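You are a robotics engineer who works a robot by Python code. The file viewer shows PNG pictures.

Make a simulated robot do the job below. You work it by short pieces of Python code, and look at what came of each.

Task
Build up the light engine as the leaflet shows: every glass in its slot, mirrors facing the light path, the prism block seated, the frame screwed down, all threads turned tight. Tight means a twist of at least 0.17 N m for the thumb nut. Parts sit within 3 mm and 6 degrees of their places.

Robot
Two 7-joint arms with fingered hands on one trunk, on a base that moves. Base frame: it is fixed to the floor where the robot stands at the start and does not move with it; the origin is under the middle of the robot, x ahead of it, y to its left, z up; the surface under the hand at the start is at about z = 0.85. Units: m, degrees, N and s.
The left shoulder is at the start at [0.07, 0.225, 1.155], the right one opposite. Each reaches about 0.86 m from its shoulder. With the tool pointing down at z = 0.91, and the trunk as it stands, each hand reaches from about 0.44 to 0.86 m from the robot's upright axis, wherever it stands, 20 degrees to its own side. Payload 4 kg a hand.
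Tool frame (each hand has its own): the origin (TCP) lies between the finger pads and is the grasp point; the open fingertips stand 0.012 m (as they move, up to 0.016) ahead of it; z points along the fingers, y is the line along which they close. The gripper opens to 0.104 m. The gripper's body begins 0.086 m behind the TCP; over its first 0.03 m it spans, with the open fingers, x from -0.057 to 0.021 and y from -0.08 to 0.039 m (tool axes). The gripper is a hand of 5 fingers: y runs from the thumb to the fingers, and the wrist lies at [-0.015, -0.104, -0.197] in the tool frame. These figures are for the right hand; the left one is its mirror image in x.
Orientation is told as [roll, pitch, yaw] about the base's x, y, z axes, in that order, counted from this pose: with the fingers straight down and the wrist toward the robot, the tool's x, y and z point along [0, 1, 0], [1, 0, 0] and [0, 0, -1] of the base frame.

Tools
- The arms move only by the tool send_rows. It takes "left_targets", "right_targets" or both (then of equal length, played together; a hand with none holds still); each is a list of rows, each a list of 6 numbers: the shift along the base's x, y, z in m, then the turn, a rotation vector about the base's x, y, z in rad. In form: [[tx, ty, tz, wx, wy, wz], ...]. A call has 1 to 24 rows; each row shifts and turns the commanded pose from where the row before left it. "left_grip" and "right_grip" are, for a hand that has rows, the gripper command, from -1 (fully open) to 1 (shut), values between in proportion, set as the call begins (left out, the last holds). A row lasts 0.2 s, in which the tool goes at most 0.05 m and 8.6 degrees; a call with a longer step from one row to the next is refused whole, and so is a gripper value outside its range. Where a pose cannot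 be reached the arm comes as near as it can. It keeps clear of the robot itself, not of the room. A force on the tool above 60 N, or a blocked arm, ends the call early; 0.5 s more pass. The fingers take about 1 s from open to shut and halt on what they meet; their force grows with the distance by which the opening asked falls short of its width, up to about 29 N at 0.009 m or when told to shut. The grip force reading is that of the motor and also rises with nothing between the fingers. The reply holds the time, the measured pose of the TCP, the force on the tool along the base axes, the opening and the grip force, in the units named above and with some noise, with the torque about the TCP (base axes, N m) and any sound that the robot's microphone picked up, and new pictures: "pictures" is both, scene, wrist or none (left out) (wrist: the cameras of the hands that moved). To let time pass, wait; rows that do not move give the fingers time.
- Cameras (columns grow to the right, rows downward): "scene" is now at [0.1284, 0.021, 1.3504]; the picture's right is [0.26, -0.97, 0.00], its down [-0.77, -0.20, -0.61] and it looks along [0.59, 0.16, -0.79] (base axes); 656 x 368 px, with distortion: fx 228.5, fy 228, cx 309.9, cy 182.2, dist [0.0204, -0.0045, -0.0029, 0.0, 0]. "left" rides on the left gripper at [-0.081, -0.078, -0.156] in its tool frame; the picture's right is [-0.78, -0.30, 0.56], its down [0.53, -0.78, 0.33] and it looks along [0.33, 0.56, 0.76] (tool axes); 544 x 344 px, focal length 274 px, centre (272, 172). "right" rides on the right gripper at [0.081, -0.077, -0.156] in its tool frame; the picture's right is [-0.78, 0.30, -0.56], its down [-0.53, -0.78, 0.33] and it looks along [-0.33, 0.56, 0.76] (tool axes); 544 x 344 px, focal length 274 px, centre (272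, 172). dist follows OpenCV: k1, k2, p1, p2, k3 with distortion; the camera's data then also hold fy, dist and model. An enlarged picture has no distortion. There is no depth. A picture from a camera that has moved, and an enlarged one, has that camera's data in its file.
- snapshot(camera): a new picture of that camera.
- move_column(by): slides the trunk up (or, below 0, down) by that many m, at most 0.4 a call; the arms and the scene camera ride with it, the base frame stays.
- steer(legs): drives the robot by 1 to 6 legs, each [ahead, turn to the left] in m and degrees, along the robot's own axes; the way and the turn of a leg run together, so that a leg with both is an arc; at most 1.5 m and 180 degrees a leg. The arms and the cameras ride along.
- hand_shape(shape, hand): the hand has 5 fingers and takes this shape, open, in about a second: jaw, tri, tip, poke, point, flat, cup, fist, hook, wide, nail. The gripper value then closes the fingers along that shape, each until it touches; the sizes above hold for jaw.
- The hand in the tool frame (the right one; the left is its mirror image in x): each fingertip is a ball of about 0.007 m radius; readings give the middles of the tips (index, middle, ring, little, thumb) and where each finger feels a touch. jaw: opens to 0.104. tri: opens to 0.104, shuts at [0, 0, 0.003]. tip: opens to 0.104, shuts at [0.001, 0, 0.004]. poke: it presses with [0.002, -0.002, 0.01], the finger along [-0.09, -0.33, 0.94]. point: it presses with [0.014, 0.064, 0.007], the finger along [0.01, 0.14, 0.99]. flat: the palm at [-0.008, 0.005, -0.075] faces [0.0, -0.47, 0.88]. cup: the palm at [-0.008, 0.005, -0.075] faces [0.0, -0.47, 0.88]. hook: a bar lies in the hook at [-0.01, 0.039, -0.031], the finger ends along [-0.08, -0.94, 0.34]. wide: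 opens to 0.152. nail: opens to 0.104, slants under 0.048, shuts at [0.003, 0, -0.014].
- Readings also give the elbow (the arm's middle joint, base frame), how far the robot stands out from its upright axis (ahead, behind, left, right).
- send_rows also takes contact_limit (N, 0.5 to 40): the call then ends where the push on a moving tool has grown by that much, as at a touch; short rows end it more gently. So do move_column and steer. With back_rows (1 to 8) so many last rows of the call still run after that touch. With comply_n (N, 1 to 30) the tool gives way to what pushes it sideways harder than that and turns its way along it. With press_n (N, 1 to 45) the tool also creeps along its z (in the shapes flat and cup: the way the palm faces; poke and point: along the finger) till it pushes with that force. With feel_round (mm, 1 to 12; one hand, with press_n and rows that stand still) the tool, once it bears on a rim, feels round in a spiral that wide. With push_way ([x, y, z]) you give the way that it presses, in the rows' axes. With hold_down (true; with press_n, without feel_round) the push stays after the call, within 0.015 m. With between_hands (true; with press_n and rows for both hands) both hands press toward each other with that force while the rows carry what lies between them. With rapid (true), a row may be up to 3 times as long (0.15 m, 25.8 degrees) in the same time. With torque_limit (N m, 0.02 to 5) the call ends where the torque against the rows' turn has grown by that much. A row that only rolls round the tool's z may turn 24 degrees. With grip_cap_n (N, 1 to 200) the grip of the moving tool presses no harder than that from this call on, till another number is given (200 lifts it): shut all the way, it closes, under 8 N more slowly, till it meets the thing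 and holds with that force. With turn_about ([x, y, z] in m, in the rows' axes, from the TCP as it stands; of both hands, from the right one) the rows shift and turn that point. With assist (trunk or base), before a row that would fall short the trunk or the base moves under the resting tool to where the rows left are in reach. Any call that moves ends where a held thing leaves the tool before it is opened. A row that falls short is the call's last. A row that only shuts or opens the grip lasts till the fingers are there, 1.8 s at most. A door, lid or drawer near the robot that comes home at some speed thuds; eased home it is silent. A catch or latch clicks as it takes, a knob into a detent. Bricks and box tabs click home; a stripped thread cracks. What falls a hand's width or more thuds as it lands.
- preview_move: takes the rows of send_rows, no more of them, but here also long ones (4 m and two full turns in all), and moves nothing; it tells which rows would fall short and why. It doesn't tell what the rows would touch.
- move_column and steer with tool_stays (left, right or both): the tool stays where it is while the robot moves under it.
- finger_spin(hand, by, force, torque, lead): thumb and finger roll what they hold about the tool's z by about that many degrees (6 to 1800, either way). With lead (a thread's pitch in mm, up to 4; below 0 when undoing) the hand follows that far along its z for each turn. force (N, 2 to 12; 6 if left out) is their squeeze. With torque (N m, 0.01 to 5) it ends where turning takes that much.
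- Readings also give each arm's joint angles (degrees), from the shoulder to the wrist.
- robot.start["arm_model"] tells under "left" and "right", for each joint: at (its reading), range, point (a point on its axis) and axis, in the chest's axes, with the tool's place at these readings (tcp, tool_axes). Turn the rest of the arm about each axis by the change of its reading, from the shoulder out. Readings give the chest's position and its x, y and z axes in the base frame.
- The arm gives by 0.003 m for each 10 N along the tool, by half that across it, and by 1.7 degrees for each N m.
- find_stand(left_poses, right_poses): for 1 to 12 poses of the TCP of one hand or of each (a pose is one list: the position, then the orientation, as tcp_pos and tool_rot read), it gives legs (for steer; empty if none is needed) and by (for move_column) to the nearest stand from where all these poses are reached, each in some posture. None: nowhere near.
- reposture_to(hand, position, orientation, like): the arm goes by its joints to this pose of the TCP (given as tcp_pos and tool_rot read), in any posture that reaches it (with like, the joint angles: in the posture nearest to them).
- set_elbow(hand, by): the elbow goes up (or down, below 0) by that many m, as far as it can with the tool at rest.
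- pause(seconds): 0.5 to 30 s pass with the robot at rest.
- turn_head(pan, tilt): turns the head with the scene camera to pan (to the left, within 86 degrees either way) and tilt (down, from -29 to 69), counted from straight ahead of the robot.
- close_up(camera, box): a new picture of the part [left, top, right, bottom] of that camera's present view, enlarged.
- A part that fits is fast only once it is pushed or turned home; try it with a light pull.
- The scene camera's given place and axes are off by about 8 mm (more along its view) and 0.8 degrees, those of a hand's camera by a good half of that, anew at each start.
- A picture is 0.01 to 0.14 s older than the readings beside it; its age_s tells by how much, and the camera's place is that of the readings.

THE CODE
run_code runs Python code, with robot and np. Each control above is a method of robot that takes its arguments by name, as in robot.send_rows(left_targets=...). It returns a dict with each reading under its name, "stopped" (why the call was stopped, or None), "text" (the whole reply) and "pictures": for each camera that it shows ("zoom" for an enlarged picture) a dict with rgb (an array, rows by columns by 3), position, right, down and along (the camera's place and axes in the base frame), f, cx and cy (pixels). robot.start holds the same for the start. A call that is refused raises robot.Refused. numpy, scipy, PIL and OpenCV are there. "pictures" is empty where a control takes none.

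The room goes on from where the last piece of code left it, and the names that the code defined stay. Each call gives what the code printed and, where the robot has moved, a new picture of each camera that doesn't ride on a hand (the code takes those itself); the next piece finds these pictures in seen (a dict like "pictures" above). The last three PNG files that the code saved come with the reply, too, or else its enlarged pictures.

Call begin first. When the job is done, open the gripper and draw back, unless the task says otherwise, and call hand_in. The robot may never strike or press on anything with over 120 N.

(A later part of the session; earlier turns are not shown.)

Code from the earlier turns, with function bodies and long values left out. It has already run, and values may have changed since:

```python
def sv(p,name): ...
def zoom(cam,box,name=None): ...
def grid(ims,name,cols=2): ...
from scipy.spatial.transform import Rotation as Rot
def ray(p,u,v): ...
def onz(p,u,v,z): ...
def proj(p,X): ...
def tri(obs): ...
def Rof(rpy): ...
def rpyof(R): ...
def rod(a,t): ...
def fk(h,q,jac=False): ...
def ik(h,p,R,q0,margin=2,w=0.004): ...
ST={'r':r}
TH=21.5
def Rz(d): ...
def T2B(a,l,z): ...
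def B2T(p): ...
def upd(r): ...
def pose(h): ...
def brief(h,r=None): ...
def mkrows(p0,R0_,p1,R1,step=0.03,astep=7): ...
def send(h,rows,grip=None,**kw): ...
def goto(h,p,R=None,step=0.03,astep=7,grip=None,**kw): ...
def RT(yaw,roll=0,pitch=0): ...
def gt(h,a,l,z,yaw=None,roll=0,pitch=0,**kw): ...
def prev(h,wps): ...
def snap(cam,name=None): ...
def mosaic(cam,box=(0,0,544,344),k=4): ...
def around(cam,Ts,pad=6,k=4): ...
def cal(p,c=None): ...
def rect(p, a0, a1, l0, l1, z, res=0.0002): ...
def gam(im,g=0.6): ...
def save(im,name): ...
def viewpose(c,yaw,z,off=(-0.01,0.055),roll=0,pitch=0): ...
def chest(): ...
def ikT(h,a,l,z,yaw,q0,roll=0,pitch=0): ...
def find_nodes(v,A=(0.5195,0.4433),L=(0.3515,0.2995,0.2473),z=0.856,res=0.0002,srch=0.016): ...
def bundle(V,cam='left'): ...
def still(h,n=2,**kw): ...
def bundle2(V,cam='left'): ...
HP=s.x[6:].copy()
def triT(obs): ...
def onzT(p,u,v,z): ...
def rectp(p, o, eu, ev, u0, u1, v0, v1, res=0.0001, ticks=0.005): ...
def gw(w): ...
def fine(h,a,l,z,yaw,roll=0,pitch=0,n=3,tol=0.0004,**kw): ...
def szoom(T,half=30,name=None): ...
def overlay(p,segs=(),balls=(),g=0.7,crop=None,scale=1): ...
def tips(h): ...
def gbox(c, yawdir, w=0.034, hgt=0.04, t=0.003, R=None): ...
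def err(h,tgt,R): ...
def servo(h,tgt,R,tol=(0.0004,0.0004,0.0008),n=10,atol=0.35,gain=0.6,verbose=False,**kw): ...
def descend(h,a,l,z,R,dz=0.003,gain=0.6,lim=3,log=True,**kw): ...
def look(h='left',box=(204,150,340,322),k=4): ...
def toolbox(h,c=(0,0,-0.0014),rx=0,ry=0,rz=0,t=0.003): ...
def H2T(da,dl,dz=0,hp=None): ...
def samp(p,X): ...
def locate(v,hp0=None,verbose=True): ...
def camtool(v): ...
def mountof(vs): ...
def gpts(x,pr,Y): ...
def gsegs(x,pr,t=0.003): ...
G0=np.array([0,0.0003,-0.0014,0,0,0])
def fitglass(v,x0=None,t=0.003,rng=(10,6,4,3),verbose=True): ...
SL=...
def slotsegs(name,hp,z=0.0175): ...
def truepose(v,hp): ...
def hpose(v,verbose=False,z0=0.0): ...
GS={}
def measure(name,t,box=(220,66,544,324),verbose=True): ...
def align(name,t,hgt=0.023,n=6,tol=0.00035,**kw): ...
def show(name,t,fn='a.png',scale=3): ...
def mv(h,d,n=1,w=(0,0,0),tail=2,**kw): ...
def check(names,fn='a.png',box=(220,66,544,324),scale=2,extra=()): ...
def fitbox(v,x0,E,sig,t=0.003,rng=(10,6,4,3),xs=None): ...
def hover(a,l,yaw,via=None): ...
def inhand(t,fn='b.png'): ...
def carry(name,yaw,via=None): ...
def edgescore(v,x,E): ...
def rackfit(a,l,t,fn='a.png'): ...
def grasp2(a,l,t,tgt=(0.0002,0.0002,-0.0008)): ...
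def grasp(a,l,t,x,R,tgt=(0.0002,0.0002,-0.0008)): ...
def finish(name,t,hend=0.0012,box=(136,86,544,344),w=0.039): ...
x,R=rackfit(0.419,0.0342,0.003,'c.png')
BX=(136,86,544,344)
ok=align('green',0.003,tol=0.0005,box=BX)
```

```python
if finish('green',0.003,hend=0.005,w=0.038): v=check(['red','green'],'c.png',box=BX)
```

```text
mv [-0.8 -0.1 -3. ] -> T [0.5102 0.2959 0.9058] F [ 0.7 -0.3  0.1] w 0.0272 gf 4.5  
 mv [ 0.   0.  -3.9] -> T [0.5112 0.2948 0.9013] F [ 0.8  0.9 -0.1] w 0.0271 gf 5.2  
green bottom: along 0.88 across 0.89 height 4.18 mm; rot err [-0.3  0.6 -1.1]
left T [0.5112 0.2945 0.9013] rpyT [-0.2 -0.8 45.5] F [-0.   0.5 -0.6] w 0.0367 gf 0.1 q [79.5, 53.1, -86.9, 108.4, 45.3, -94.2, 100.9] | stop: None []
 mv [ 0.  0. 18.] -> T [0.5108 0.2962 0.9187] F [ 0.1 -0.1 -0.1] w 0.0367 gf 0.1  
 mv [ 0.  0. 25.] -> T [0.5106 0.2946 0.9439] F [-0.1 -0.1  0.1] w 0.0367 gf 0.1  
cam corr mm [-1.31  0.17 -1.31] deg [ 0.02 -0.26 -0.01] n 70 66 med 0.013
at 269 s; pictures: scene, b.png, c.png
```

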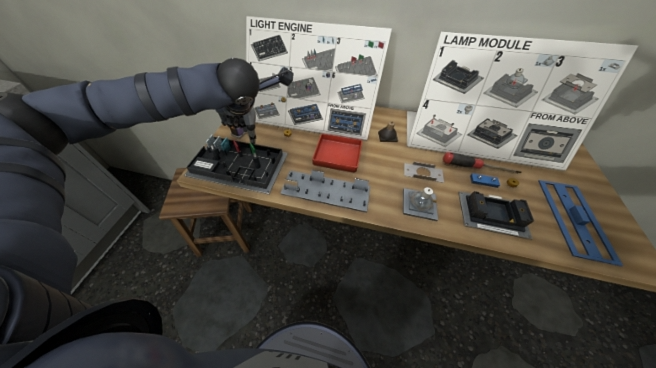

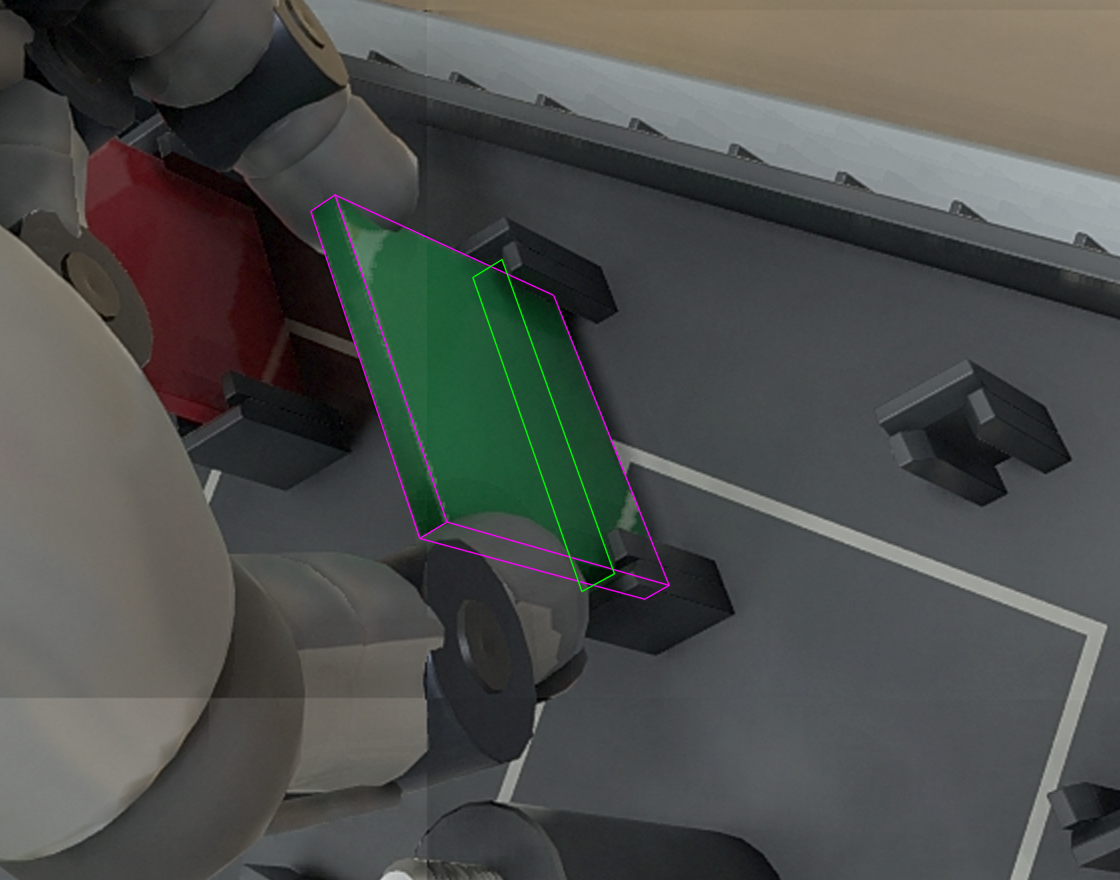

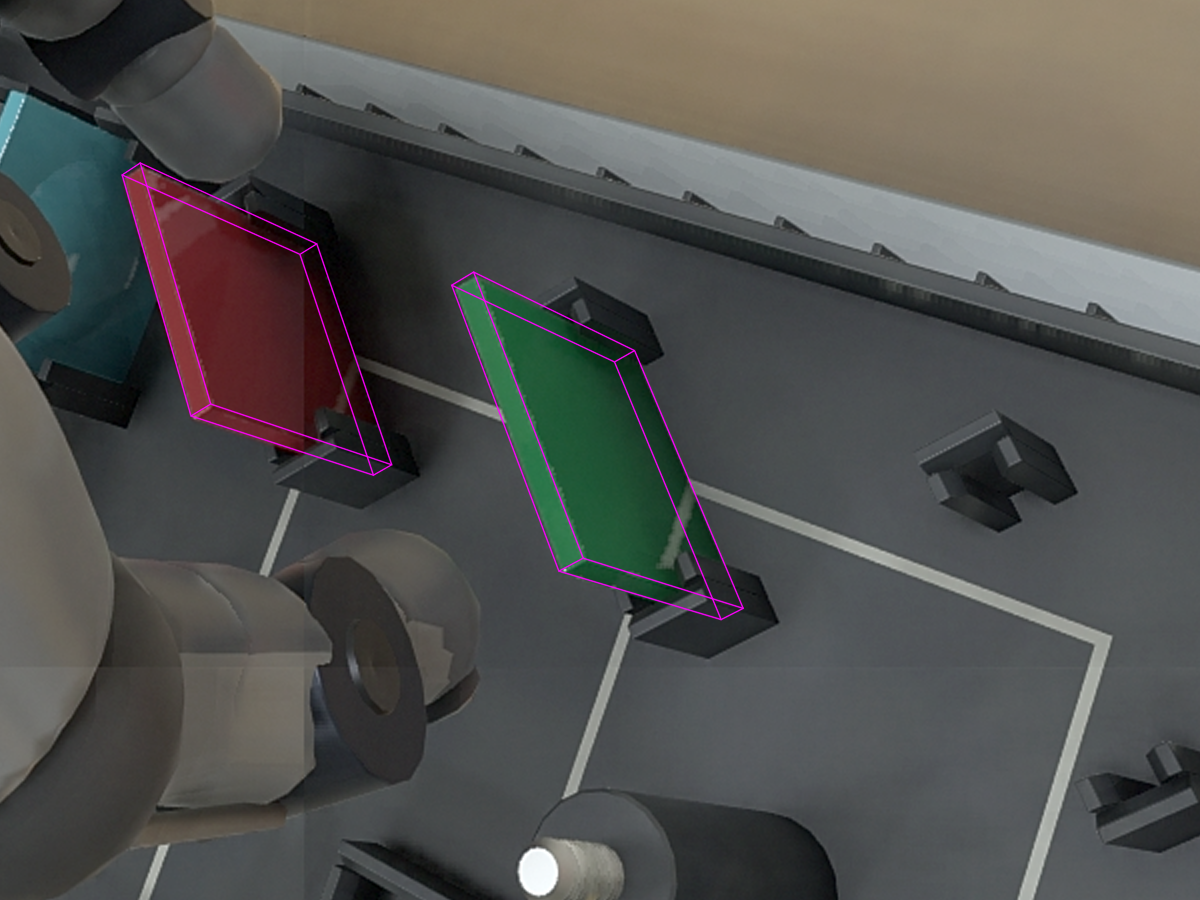

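```python
p=B2T(pose('left')[0]);gt('left',p[0],p[1],0.975);brief('left')
print('A+90',prev('left',[(0.46,0.2,0.975,60),(0.419,0.1503,0.975,90),(0.419,0.1503,0.893,90),(0.419,0.1503,0.975,90),(0.44,0.2,0.975,20),(0.4353,0.2435,0.975,-45),(0.4353,0.2435,0.895,-45)]).split('\n')[0])
print('B+90',prev('left',[(0.46,0.2,0.975,60),(0.465,0.0924,0.975,90),(0.465,0.0924,0.893,90)]).split('\n')[0])
print('A+90 low',prev('left',[(0.46,0.2,0.95,60),(0.419,0.1503,0.94,90),(0.419,0.1503,0.893,90)]).split('\n')[0])
print('M2',prev('left',[(0.48,0.2,0.975,-20),(0.465,-0.0238,0.975,-90),(0.465,-0.0238,0.893,-90),(0.465,-0.0238,0.975,-90),(0.5113,0.2433,0.975,-135),(0.5113,0.2433,0.895,-135)]).split('\n')[0])
q=ST['r']['left_joint angles']
for wp in [(0.419,0.1503,0.893,90),(0.419,0.1503,0.95,90),(0.465,0.0924,0.893,90),(0.5113,0.2433,0.895,-135),(0.5113,0.2433,0.96,-135)]:
    print(wp,ikT('left',*wp,q if wp[3]>0 else [80,45,-80,90,120,-70,-70])[:3])
```

```text
left T [0.5089 0.2938 0.9753] rpyT [-0.3 -0.7 45.5] F [0.4 0.1 0.1] w 0.0367 gf 0.1 q [86.7, 53.3, -82.9, 109.5, 52.0, -100.8, 96.5] | stop: None []
A+90 every row is in reach
B+90 every row is in reach
A+90 low every row is in reach
M2 every row is in reach
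(0.419, 0.1503, 0.893, 90) (array([ 109.1267,   16.8262, -124.9953,  103.7768,   95.9097,  -94.6102,  169.6223]), np.float64(9.182207192323984e-05), np.float64(2.3777168428268283))
(0.419, 0.1503, 0.95, 90) (array([ 119.1156,   16.1249, -126.5608,  104.9421,  103.8347,  -94.4872,  165.6648]), np.float64(7.820548073181262e-05), np.float64(6.335226885286033))
(0.465, 0.0924, 0.893, 90) (array([ 105.1026,    6.6792, -122.1243,   86.6116,   97.7559,  -97.199 ,  163.327 ]), np.float64(7.888424239937405e-05), np.float64(8.673032588678524))
(0.5113, 0.2433, 0.895, -135) (array([  82.6859,   35.7262,  -87.7539,   56.314 ,  120.1589, -100.0366, -112.4195]), np.float64(7.285359630423837e-05), np.float64(14.963449798129432))
(0.5113, 0.2433, 0.96, -135) (array([  90.3909,   36.4889,  -90.4132,   57.7557,  125.0725, -103.8042, -109.0122]), np.float64(8.430813546295045e-05), np.float64(11.19577579342561))
at 270 s; pictures: scene
```

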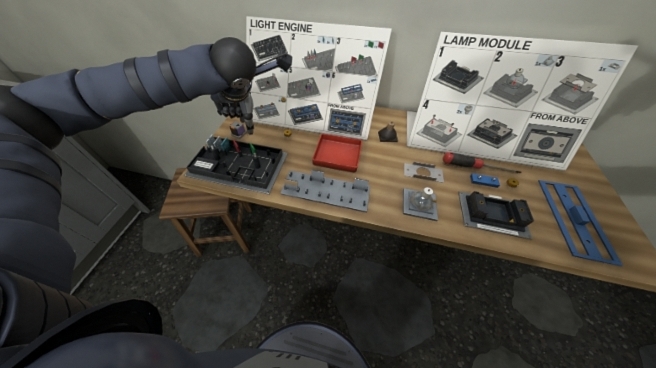

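```python
hover(0.465,0.0924,90,via=[(0.47,0.2,0.975,60)])
x,R=rackfit(0.465,0.0924,0.003,'c.png')
```

```text
left T [0.4639 0.0928 0.9152] rpyT [ 0.1  0.2 90.1] F [-0.1 -0.2 -0.3] w 0.0384 gf 0.2 q [102.8, 9.7, -114.7, 87.3, 94.1, -104.0, 163.2] | stop: None []
rack glass in tool mm [-0.72  1.56 21.55] [-0.8  0.7 -1.4] expected [-1.44  0.89 21.28] 67 0.39 score 19.9
at 276 s; pictures: scene, c.png
```

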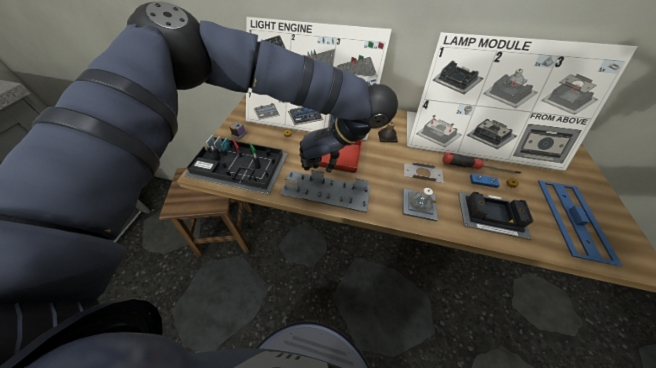

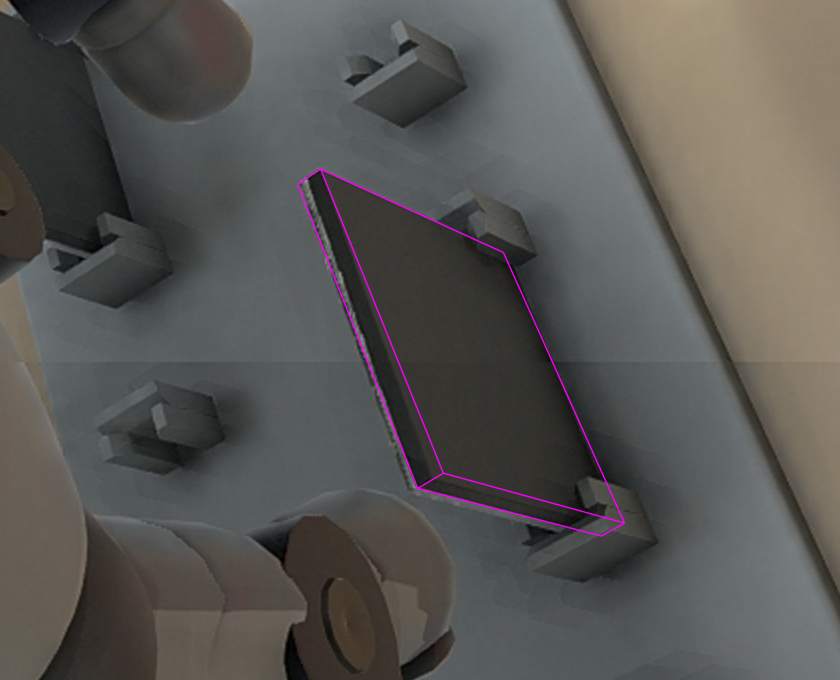

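```python
MODE={'m':'back'}
def edges(t,where):
    md=MODE['m'];n,f=-t/2,t/2
    tn,tf=n,f
    if md=='back': tf=0.0005
    if md=='front': tn=-0.0005
    if where=='rack':
        E=[((n,-0.012,0.04),(n,0.012,0.04)),((n,0.017,0.002),(n,0.017,0.026)),((tf,-0.016,0),(tf,0.016,0)),((tf,-0.017,0.002),(tf,-0.017,0.026)),((tn,0.017,0),(tf,0.017,0))]
        if md!='back': E+=[((tn,-0.016,0),(tn,0.016,0))]
        if md=='front': E+=[((tn,-0.017,0.002),(tn,-0.017,0.026))]
    else:
        E=[((n,-0.016,0.04),(n,0.016,0.04)),((n,0.017,0.014),(n,0.017,0.039)),((tf,-0.013,0),(tf,0.012,0)),((tf,-0.017,0.031),(tf,-0.017,0.039)),((tn,0.017,0),(tf,0.017,0))]
        if md!='back': E+=[((tn,-0.013,0),(tn,0.016,0))]
        if md=='front': E+=[((tn,-0.017,0.031),(tn,-0.017,0.039))]
    return E
def rackfit(a,l,t,fn='a.png'):
    v=mosaic('left',(220,140,356,312));p,R=camtool(v)
    x0=np.r_[R.T@(T2B(a,l,0.894)-p),0,0,0];E=edges(t,'rack');C=[]
    for dx in (-0.0015,0,0.0015):
        for dy in (-0.001,0.001):
            x,n,md=fitbox(v,x0,E,[.001,.001,.0004,0.4,1.0,0.5],t,rng=(6,4,3),xs=x0+[dx,dy,0,0,0,0])
            if abs(x[2]-x0[2])<0.002: C.append((edgescore(v,x,E),x,n,md))
    sc,x,n,md=max(C,key=lambda c:c[0])
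    print('rack glass in tool mm',(x[:3]*1000).round(2),x[3:].round(1),'expected',(x0[:3]*1000).round(2),n,'%.2f score %.1f'%(md,sc))
    save(overlay(v,[(s,(255,0,255)) for s in gsegs(x,(p,R),t)],crop=(T2B(a,l,0.885),420,340),scale=2),fn)
    return x,R
x,R=rackfit(0.465,0.0924,0.003,'c.png')
```

```text
rack glass in tool mm [-0.36  1.5  21.3 ] [0.1 0.2 0.3] expected [-1.44  0.89 21.28] 54 0.09 score 27.2
at 276 s; pictures: c.png
```

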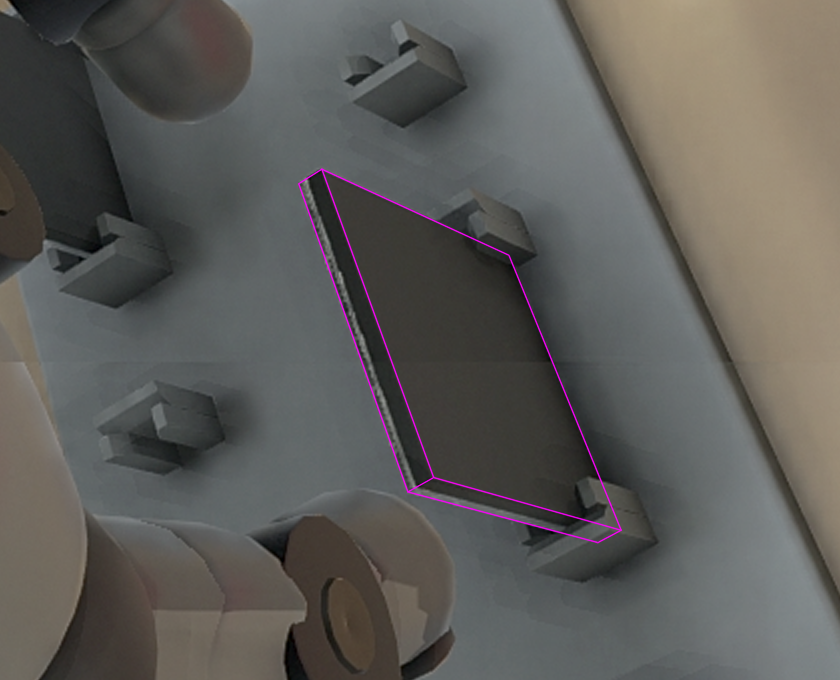

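```python
def fitglass(v,x0=None,t=0.003,rng=(10,6,4,3),verbose=True):
    xs=np.array(G0 if x0 is None else x0,float);E=edges(t,'hand');C=[]
    prior=np.array([0,0.001,-0.0015,1.2,0.3,0])
    for dry in (0,-2,2):
        x,n,md=fitbox(v,prior,E,[.0005,.001,.0006,2,4,1.5],t,rng=(7,5,3),xs=xs+[0,0,0,0,dry,0])
        C.append((edgescore(v,x,E),x,n,md))
    sc,x,n,md=max(C,key=lambda c:c[0])
    if verbose: print('glass in tool mm',(x[:3]*1000).round(2),'deg',x[3:].round(1),'bottom',(gpts(x,(np.zeros(3),np.eye(3)),[0,0,0.04])[0]*1000).round(2),'n',n,'med %.2f score %.1f'%(md,sc))
    return x
def inhand(t,fn='b.png'):
    GS.clear();v=mosaic('left',(220,140,356,312));gx=fitglass(v,np.array([0,0.001,-0.0015,1.2,0.3,0]),t=t);GS['gx']=gx
    save(overlay(v,[(s,(255,0,255)) for s in gsegs(gx,camtool(v),t)],crop=(camtool(v)[0]+[0,0,-0.015],420,340),scale=2),fn)
ok=grasp(0.465,0.0924,0.003,x,R);print(ok)
if ok: inhand(0.003)
```

```text
mv [ 0.5  1.2 -4. ] -> T [0.4646 0.0928 0.9114] F [ 0.5 -1.6 -0.1] w 0.0384 gf 0.0  
 mv [  0.    0.  -18.1] -> T [0.4642 0.0944 0.8929] F [-0.3  0.1 -0. ] w 0.0384 gf 0.0  
rack glass in tool mm [-0.21 -0.62 -1.08] [ 1.5 -1.8 -0.3] expected [-1.18 -0.23 -0.48] 54 0.26 score 24.7
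closed 0.0284 4.4 [[-0.0002, 0.0136, 0.0042], None, None, None, [-0.0002, -0.0186, 0.0026]]
left T [0.4641 0.0955 0.9469] rpyT [ 0.1  0.2 90.1] F [-0.6 -0.3 -0.1] w 0.0283 gf 5.0 q [106.5, 10.7, -113.4, 88.2, 96.6, -106.1, 161.9] | stop: None ['left_touch: [[0.0001, 0.0168, 0.0043], -, -, -, [-0.0006, -0.0181, 0.0029]]']
True
glass in tool mm [-0.94  0.95 -1.15] deg [ 0.8 -0.1 -0.8] bottom [-0.98  0.36 38.84] n 46 med 0.05 score 29.8
at 283 s; pictures: scene, a.png, b.png
```

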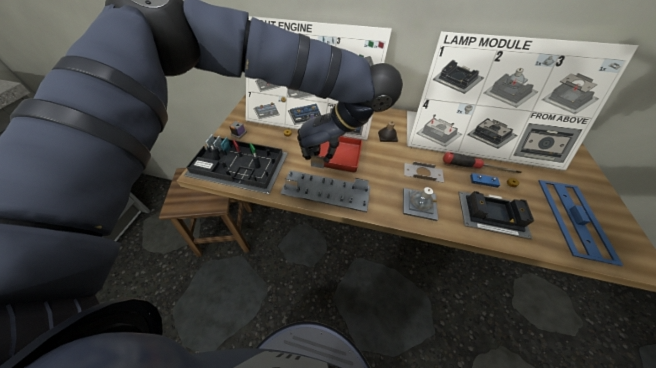

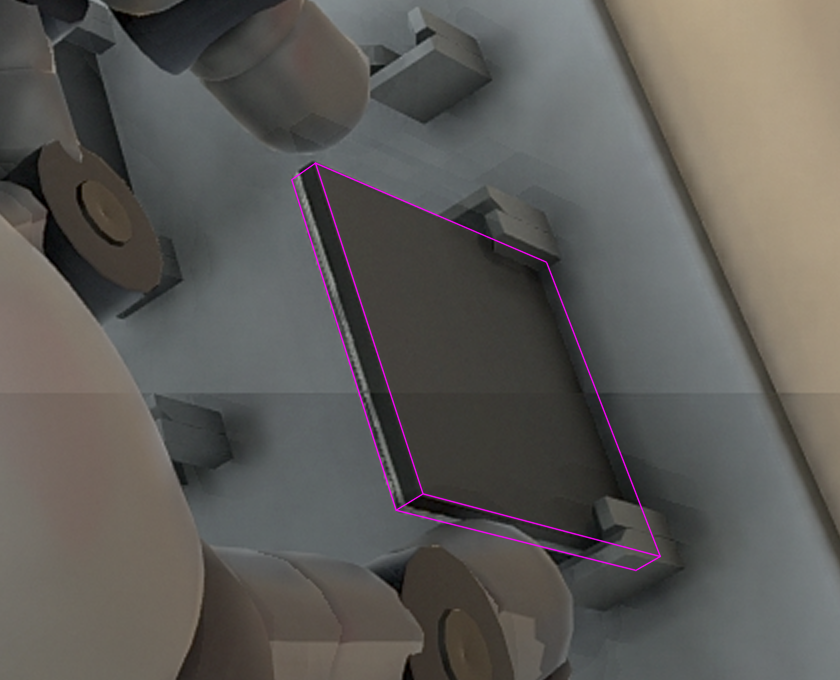

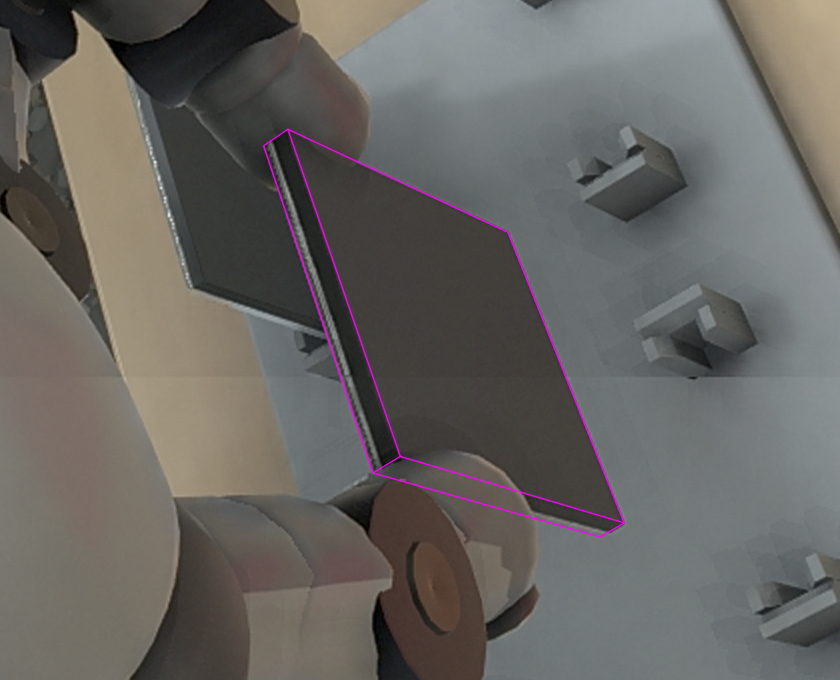

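```python
def measure(name,t,box=(136,86,544,344),verbose=True,fixed=False):
    v=hpose(mosaic('left',box,k=4),verbose)
    gx=GS['gx'] if fixed else fitglass(v,GS.get('gx'),t=t,verbose=verbose)
    GS['gx']=gx;GS['v']=v;pr=camtool(v)
    b=B2T(gpts(gx,pr,[0,0,0.04])[0]);Q=Rz(-TH)@pr[1]@Rot.from_euler('xyz',gx[3:],degrees=True).as_matrix()
    da,dl,ang=SL[name];ang={0:0,-45:45,45:-45}[ang];c=H2T(da,dl);best=None
    for k in (0,180):
        Qd=Rof([0,0,ang+k+np.degrees(HP[3])]);w=Rot.from_matrix(Qd@Q.T).as_rotvec()
        if best is None or np.linalg.norm(w)<np.linalg.norm(best): best=w;Qb=Qd
    es=(b-c)@Qb
    print('%s bottom: tool y %.2f tool x %.2f height %.2f mm; rot err'%(name,es[1]*1000,es[0]*1000,-es[2]*1000),np.degrees(best).round(1))
    return b,c+Qb@np.array([0.0005,0.0002,0]),best,pr
g_=GS['gx'].copy()
carry('M3',-45,via=[(0.45,0.18,0.975,20)])
measure('M3',0.003,box=(136,0,544,344),fixed=True);show('M3',0.003,scale=2)
save(gam(GS['v']['rgb'],0.6),'b.png');print(fitglass(GS['v'],g_))
```

```text
left T [0.4358 0.2436 0.9336] rpyT [  0.3   0.2 -45.1] F [-0.3 -1.   0.4] w 0.0285 gf 5.0 q [112.3, 70.4, -120.6, 117.7, 91.4, -41.4, 0.9] | stop: None ['left_touch: [[-0.0006, 0.0161, 0.0041], -, -, -, [-0.0011, -0.0168, 0.0028]]']
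cam corr mm [0.68 1.57 0.27] deg [-0.33 -0.   -0.03] n 66 55 med 0.016
M3 bottom: tool y 0.97 tool x -0.64 height 37.00 mm; rot err [-0.5 -0.5 -0.9]
glass in tool mm [-0.94  0.71 -1.23] deg [ 1.  -0.1 -0.6] bottom [-1.01  0.04 38.77] n 44 med 0.02 score 25.1
[-0.0009  0.0007 -0.0012  0.9617 -0.0958 -0.5742]
at 291 s; pictures: scene, a.png, b.png
```

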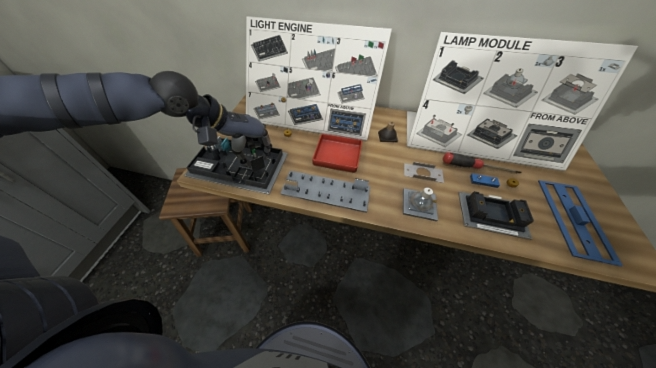

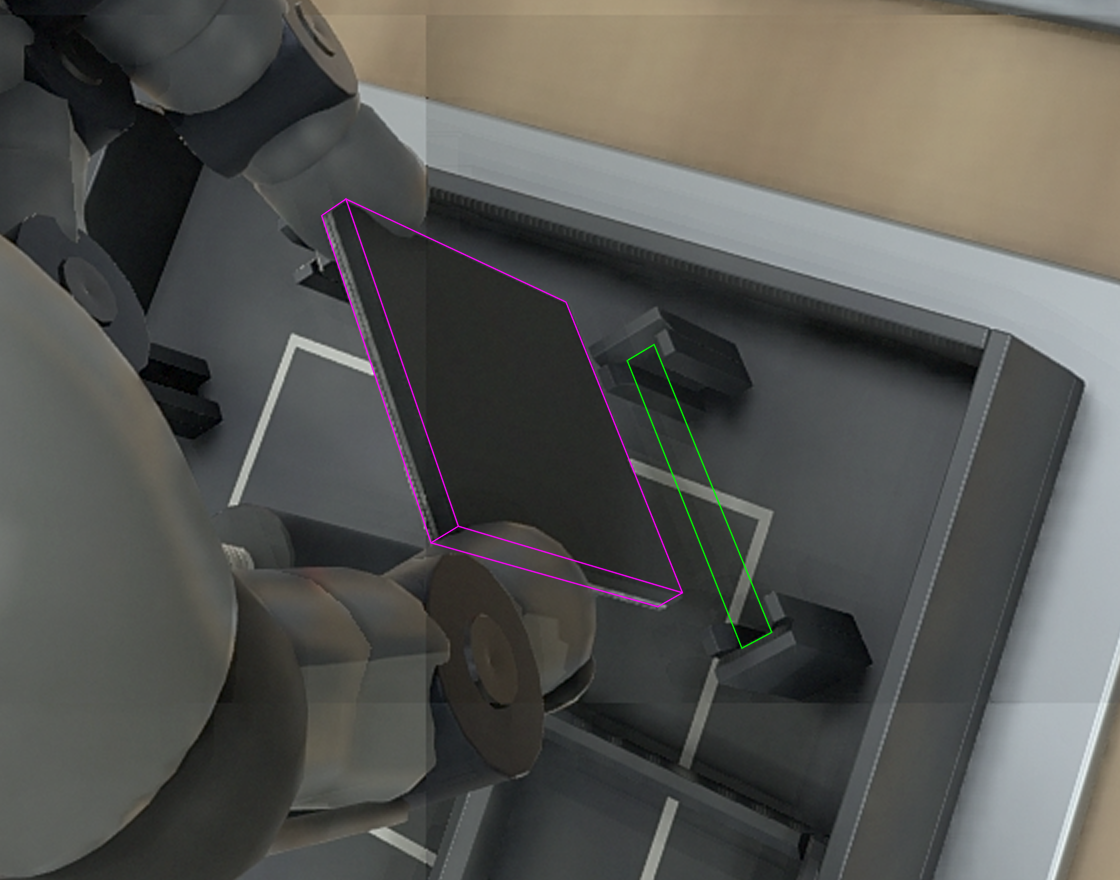

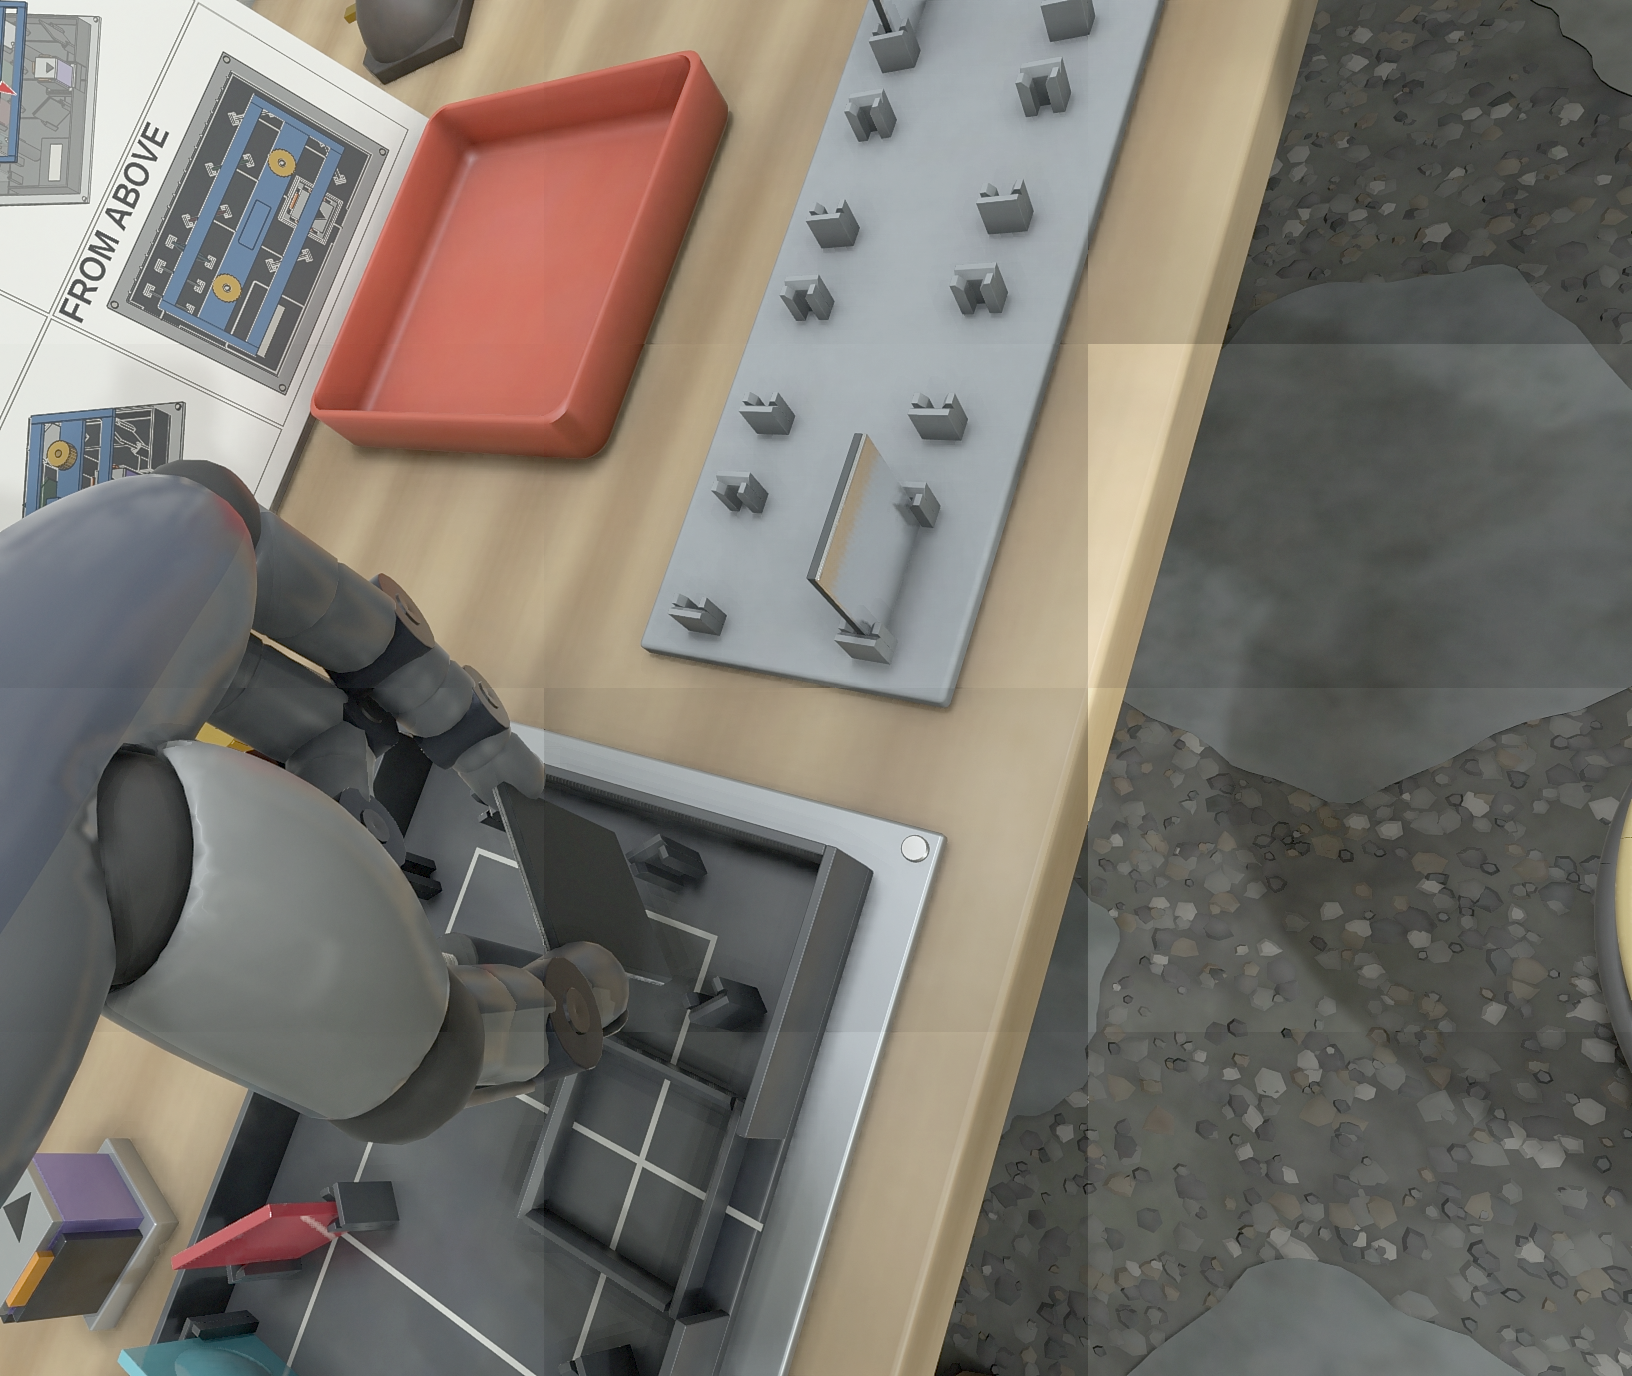

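```python
BX2=(136,172,408,344)
ok=align('M3',0.003,tol=0.0005,box=BX2);print(ok);show('M3',0.003,'b.png',2)
if ok:
    mv('left',(0,0,-0.012),8,contact_limit=2)
    measure('M3',0.003,box=BX2);show('M3',0.003,scale=2);print(ST['r'].get('left_touch'))
```

```text
cam corr mm [0.69 1.57 0.27] deg [-0.33  0.   -0.03] n 66 55 med 0.016
glass in tool mm [-0.94  0.67 -1.24] deg [ 0.9 -0.1 -0.6] bottom [-1.02  0.04 38.76] n 44 med 0.06 score 25.3
M3 bottom: tool y 0.65 tool x -0.68 height 37.09 mm; rot err [-0.5 -0.6 -0.7]
M3 bottom: tool y 0.31 tool x 0.92 height 23.46 mm; rot err [0.3 0.8 1.9]
M3 bottom: tool y -0.62 tool x -0.17 height 23.56 mm; rot err [-0.3 -1.  -1.9]
M3 bottom: tool y 0.98 tool x 0.59 height 21.99 mm; rot err [-0.1 -0.1 -0. ]
M3 bottom: tool y -0.39 tool x 0.36 height 23.25 mm; rot err [-0.  -0.1 -0. ]
M3 bottom: tool y -0.08 tool x 0.71 height 22.23 mm; rot err [-0.1 -0.1 -0. ]
True
 mv [  0.   0. -12.] -> T [0.4355 0.2446 0.9079] F [ 0.1 -0.3  0. ] w 0.0286 gf 4.7  
cam corr mm [ 0.44  1.3  -0.48] deg [-0.28 -0.07 -0.01] n 51 49 med 0.011
glass in tool mm [-1.02  0.47 -1.51] deg [ 0.8  0.  -0.2] bottom [-0.99 -0.11 38.49] n 45 med 0.20 score 21.0
M3 bottom: tool y 0.63 tool x 0.54 height 11.01 mm; rot err [0.  0.2 0.3]
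[[-0.0002, 0.0161, 0.0032], None, None, None, [-0.0008, -0.0177, 0.0031]]
at 299 s; pictures: scene, b.png, a.png
```

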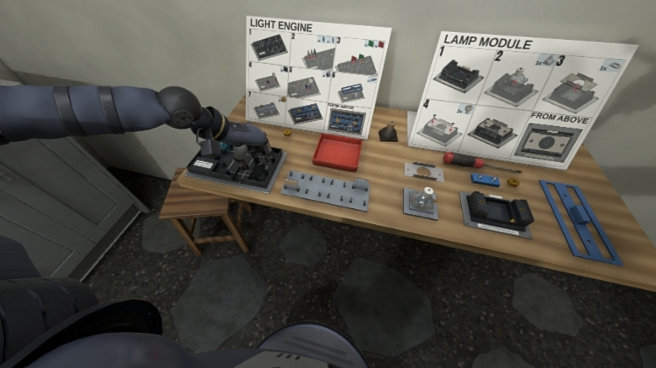

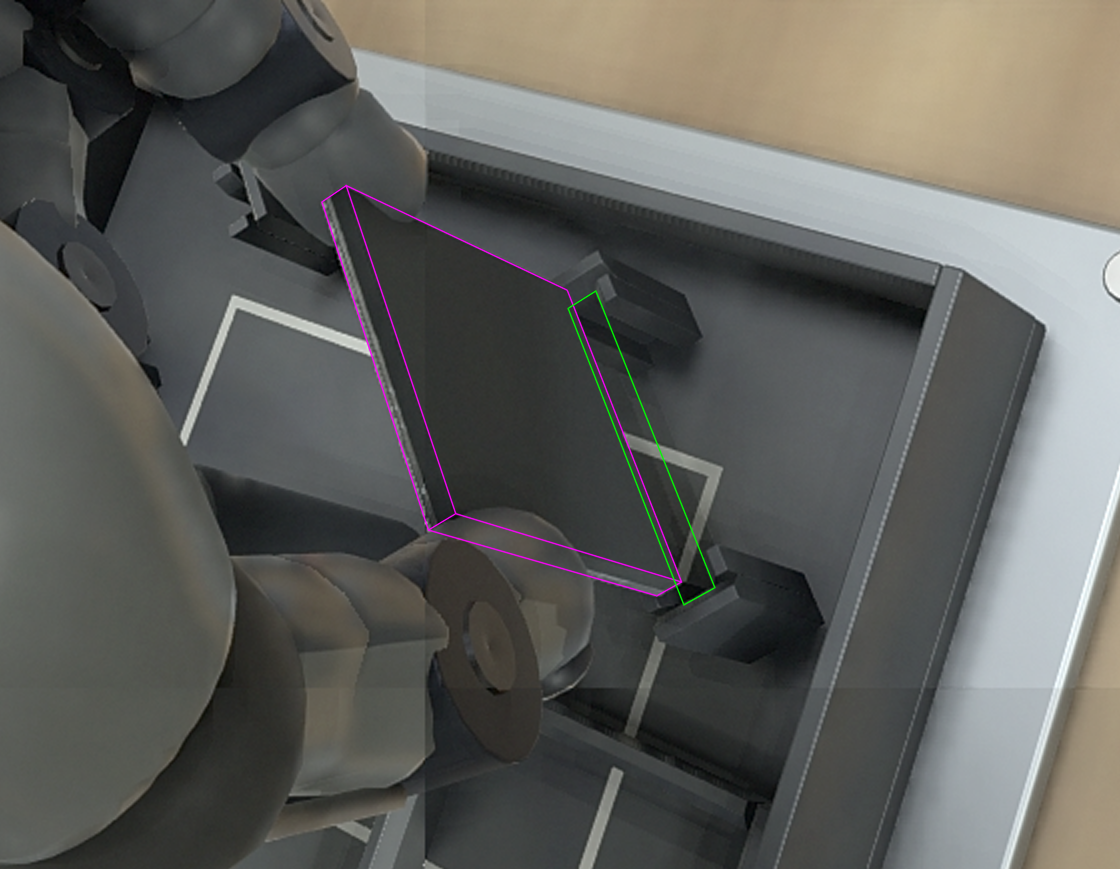

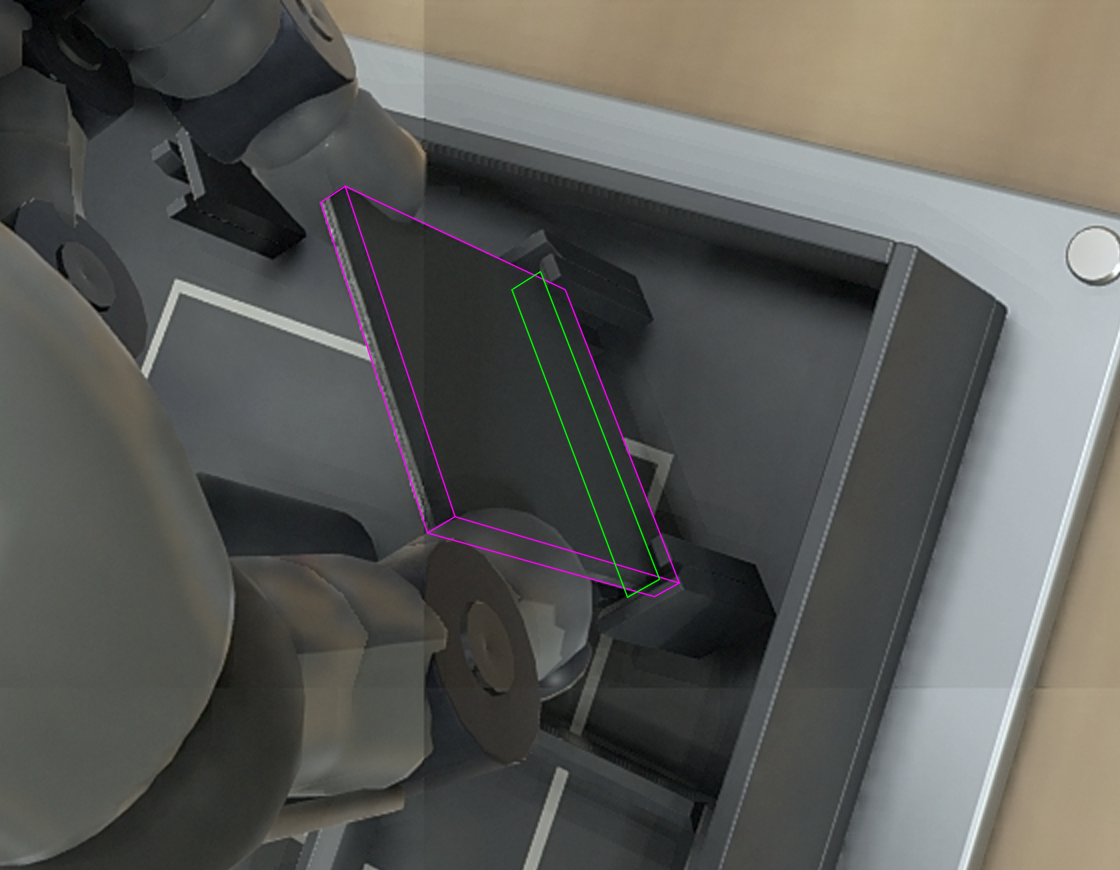

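```python
def finish(name,t,hend=0.0015,box=(136,86,544,344),w=0.039):
    pr=camtool(GS['v']);gx=GS['gx'];c=H2T(*SL[name][:2])
    top=B2T(gpts(gx,pr,[0,0,0.005])[0]);b=B2T(gpts(gx,pr,[0,0,0.04])[0])
    d=(b-top)[:2]*0.7;h=b[2]-c[2]
    if h>0.0145 or np.linalg.norm(b[:2]-c[:2])>0.0018: print('not in slot');return False
    r=mv('left',(d[0],d[1],-0.003),3,contact_limit=2.5,tail=1)
    if r['stopped']: return False
    r=mv('left',(0,0,-(h-0.003-hend)),5,contact_limit=2.5)
    b,c,_,_=measure(name,t,box=box,verbose=False);show(name,t,'b.png',2)
    if b[2]-c[2]>hend+0.003: return False
    r=still('left',4,grip=gw(w));brief('left')
    mv('left',(0,0,0.018),5,contact_limit=3)
    mv('left',(0,0,0.025),2)
    return True
if finish('M3',0.003,box=BX2): v=check(['M3'],'c.png',box=(136,172,544,344))
```

```text
mv [ 0.1 -0.  -3. ] -> T [0.4368 0.2447 0.9052] F [-0.1 -0.9  0.1] w 0.0286 gf 4.7  
 mv [ 0.   0.  -6.5] -> T [0.436  0.2442 0.8986] F [ 0.4 -0.3 -0.1] w 0.0292 gf 4.5  
M3 bottom: tool y 2.40 tool x 1.24 height 0.41 mm; rot err [1.3 0.3 0.2]
left T [0.4363 0.2441 0.8991] rpyT [  0.3  -0.9 -45.7] F [0.1 0.2 0.3] w 0.0384 gf 0.1 q [106.4, 70.3, -121.2, 116.6, 87.5, -35.7, 0.1] | stop: None []
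 mv [ 0.  0. 18.] -> T [0.4357 0.2449 0.9166] F [-0.1  0.5 -0.2] w 0.0384 gf 0.1  
 mv [ 0.  0. 25.] -> T [0.4357 0.243  0.9417] F [ 0.1 -0.1  0.2] w 0.0384 gf 0.0  
cam corr mm [ 0.26  2.11 -1.28] deg [-0.35 -0.04  0.  ] n 61 66 med 0.018
at 306 s; pictures: scene, b.png, c.png
```

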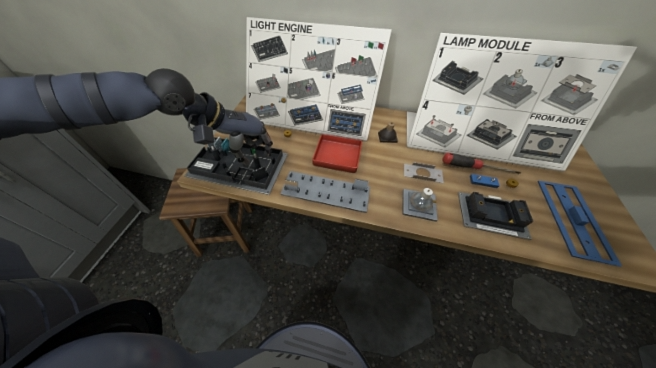

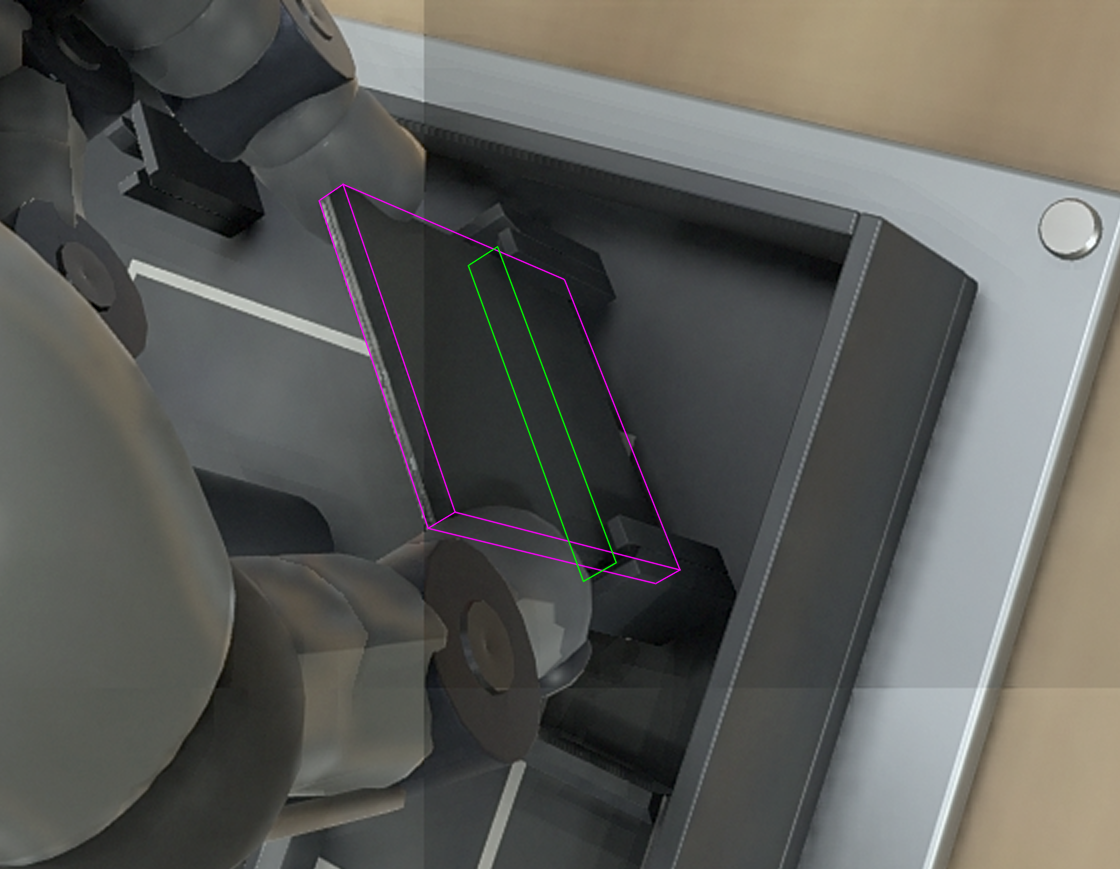

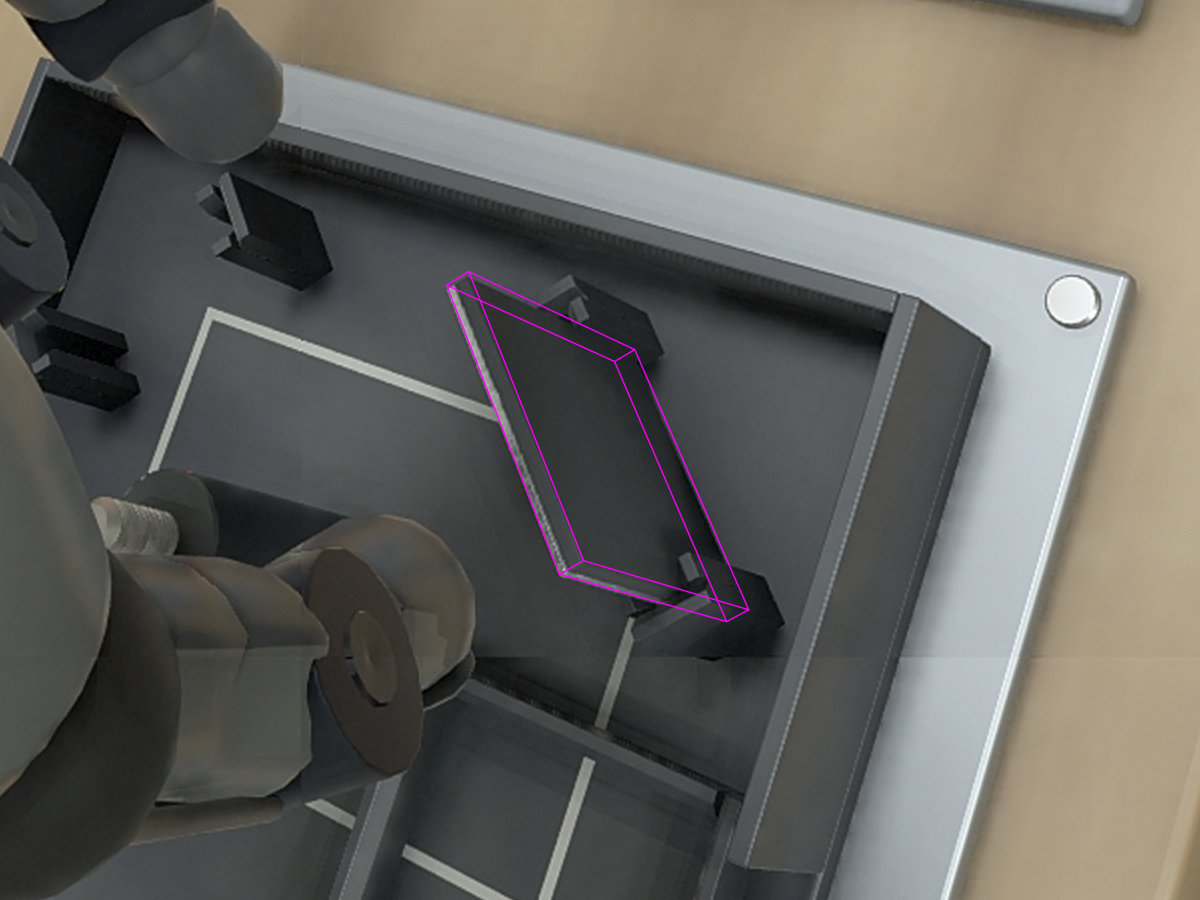

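```python
MODE['m']='front'
hover(0.465,-0.0238,-90)
x,R=rackfit(0.465,-0.0238,0.003,'c.png')
```

```text
left T [ 0.4656 -0.0239  0.917 ] rpyT [  0.   -0.1 -90.1] F [0.4 0.9 0.5] w 0.039 gf 0.1 q [93.6, 25.1, -102.8, 89.3, 115.0, -46.7, -36.6] | stop: None []
rack glass in tool mm [-0.75  0.84 22.84] [-0.4  1.2  0.3] expected [-2.3  -1.35 22.85] 81 0.20 score 27.4
at 313 s; pictures: scene, c.png
```

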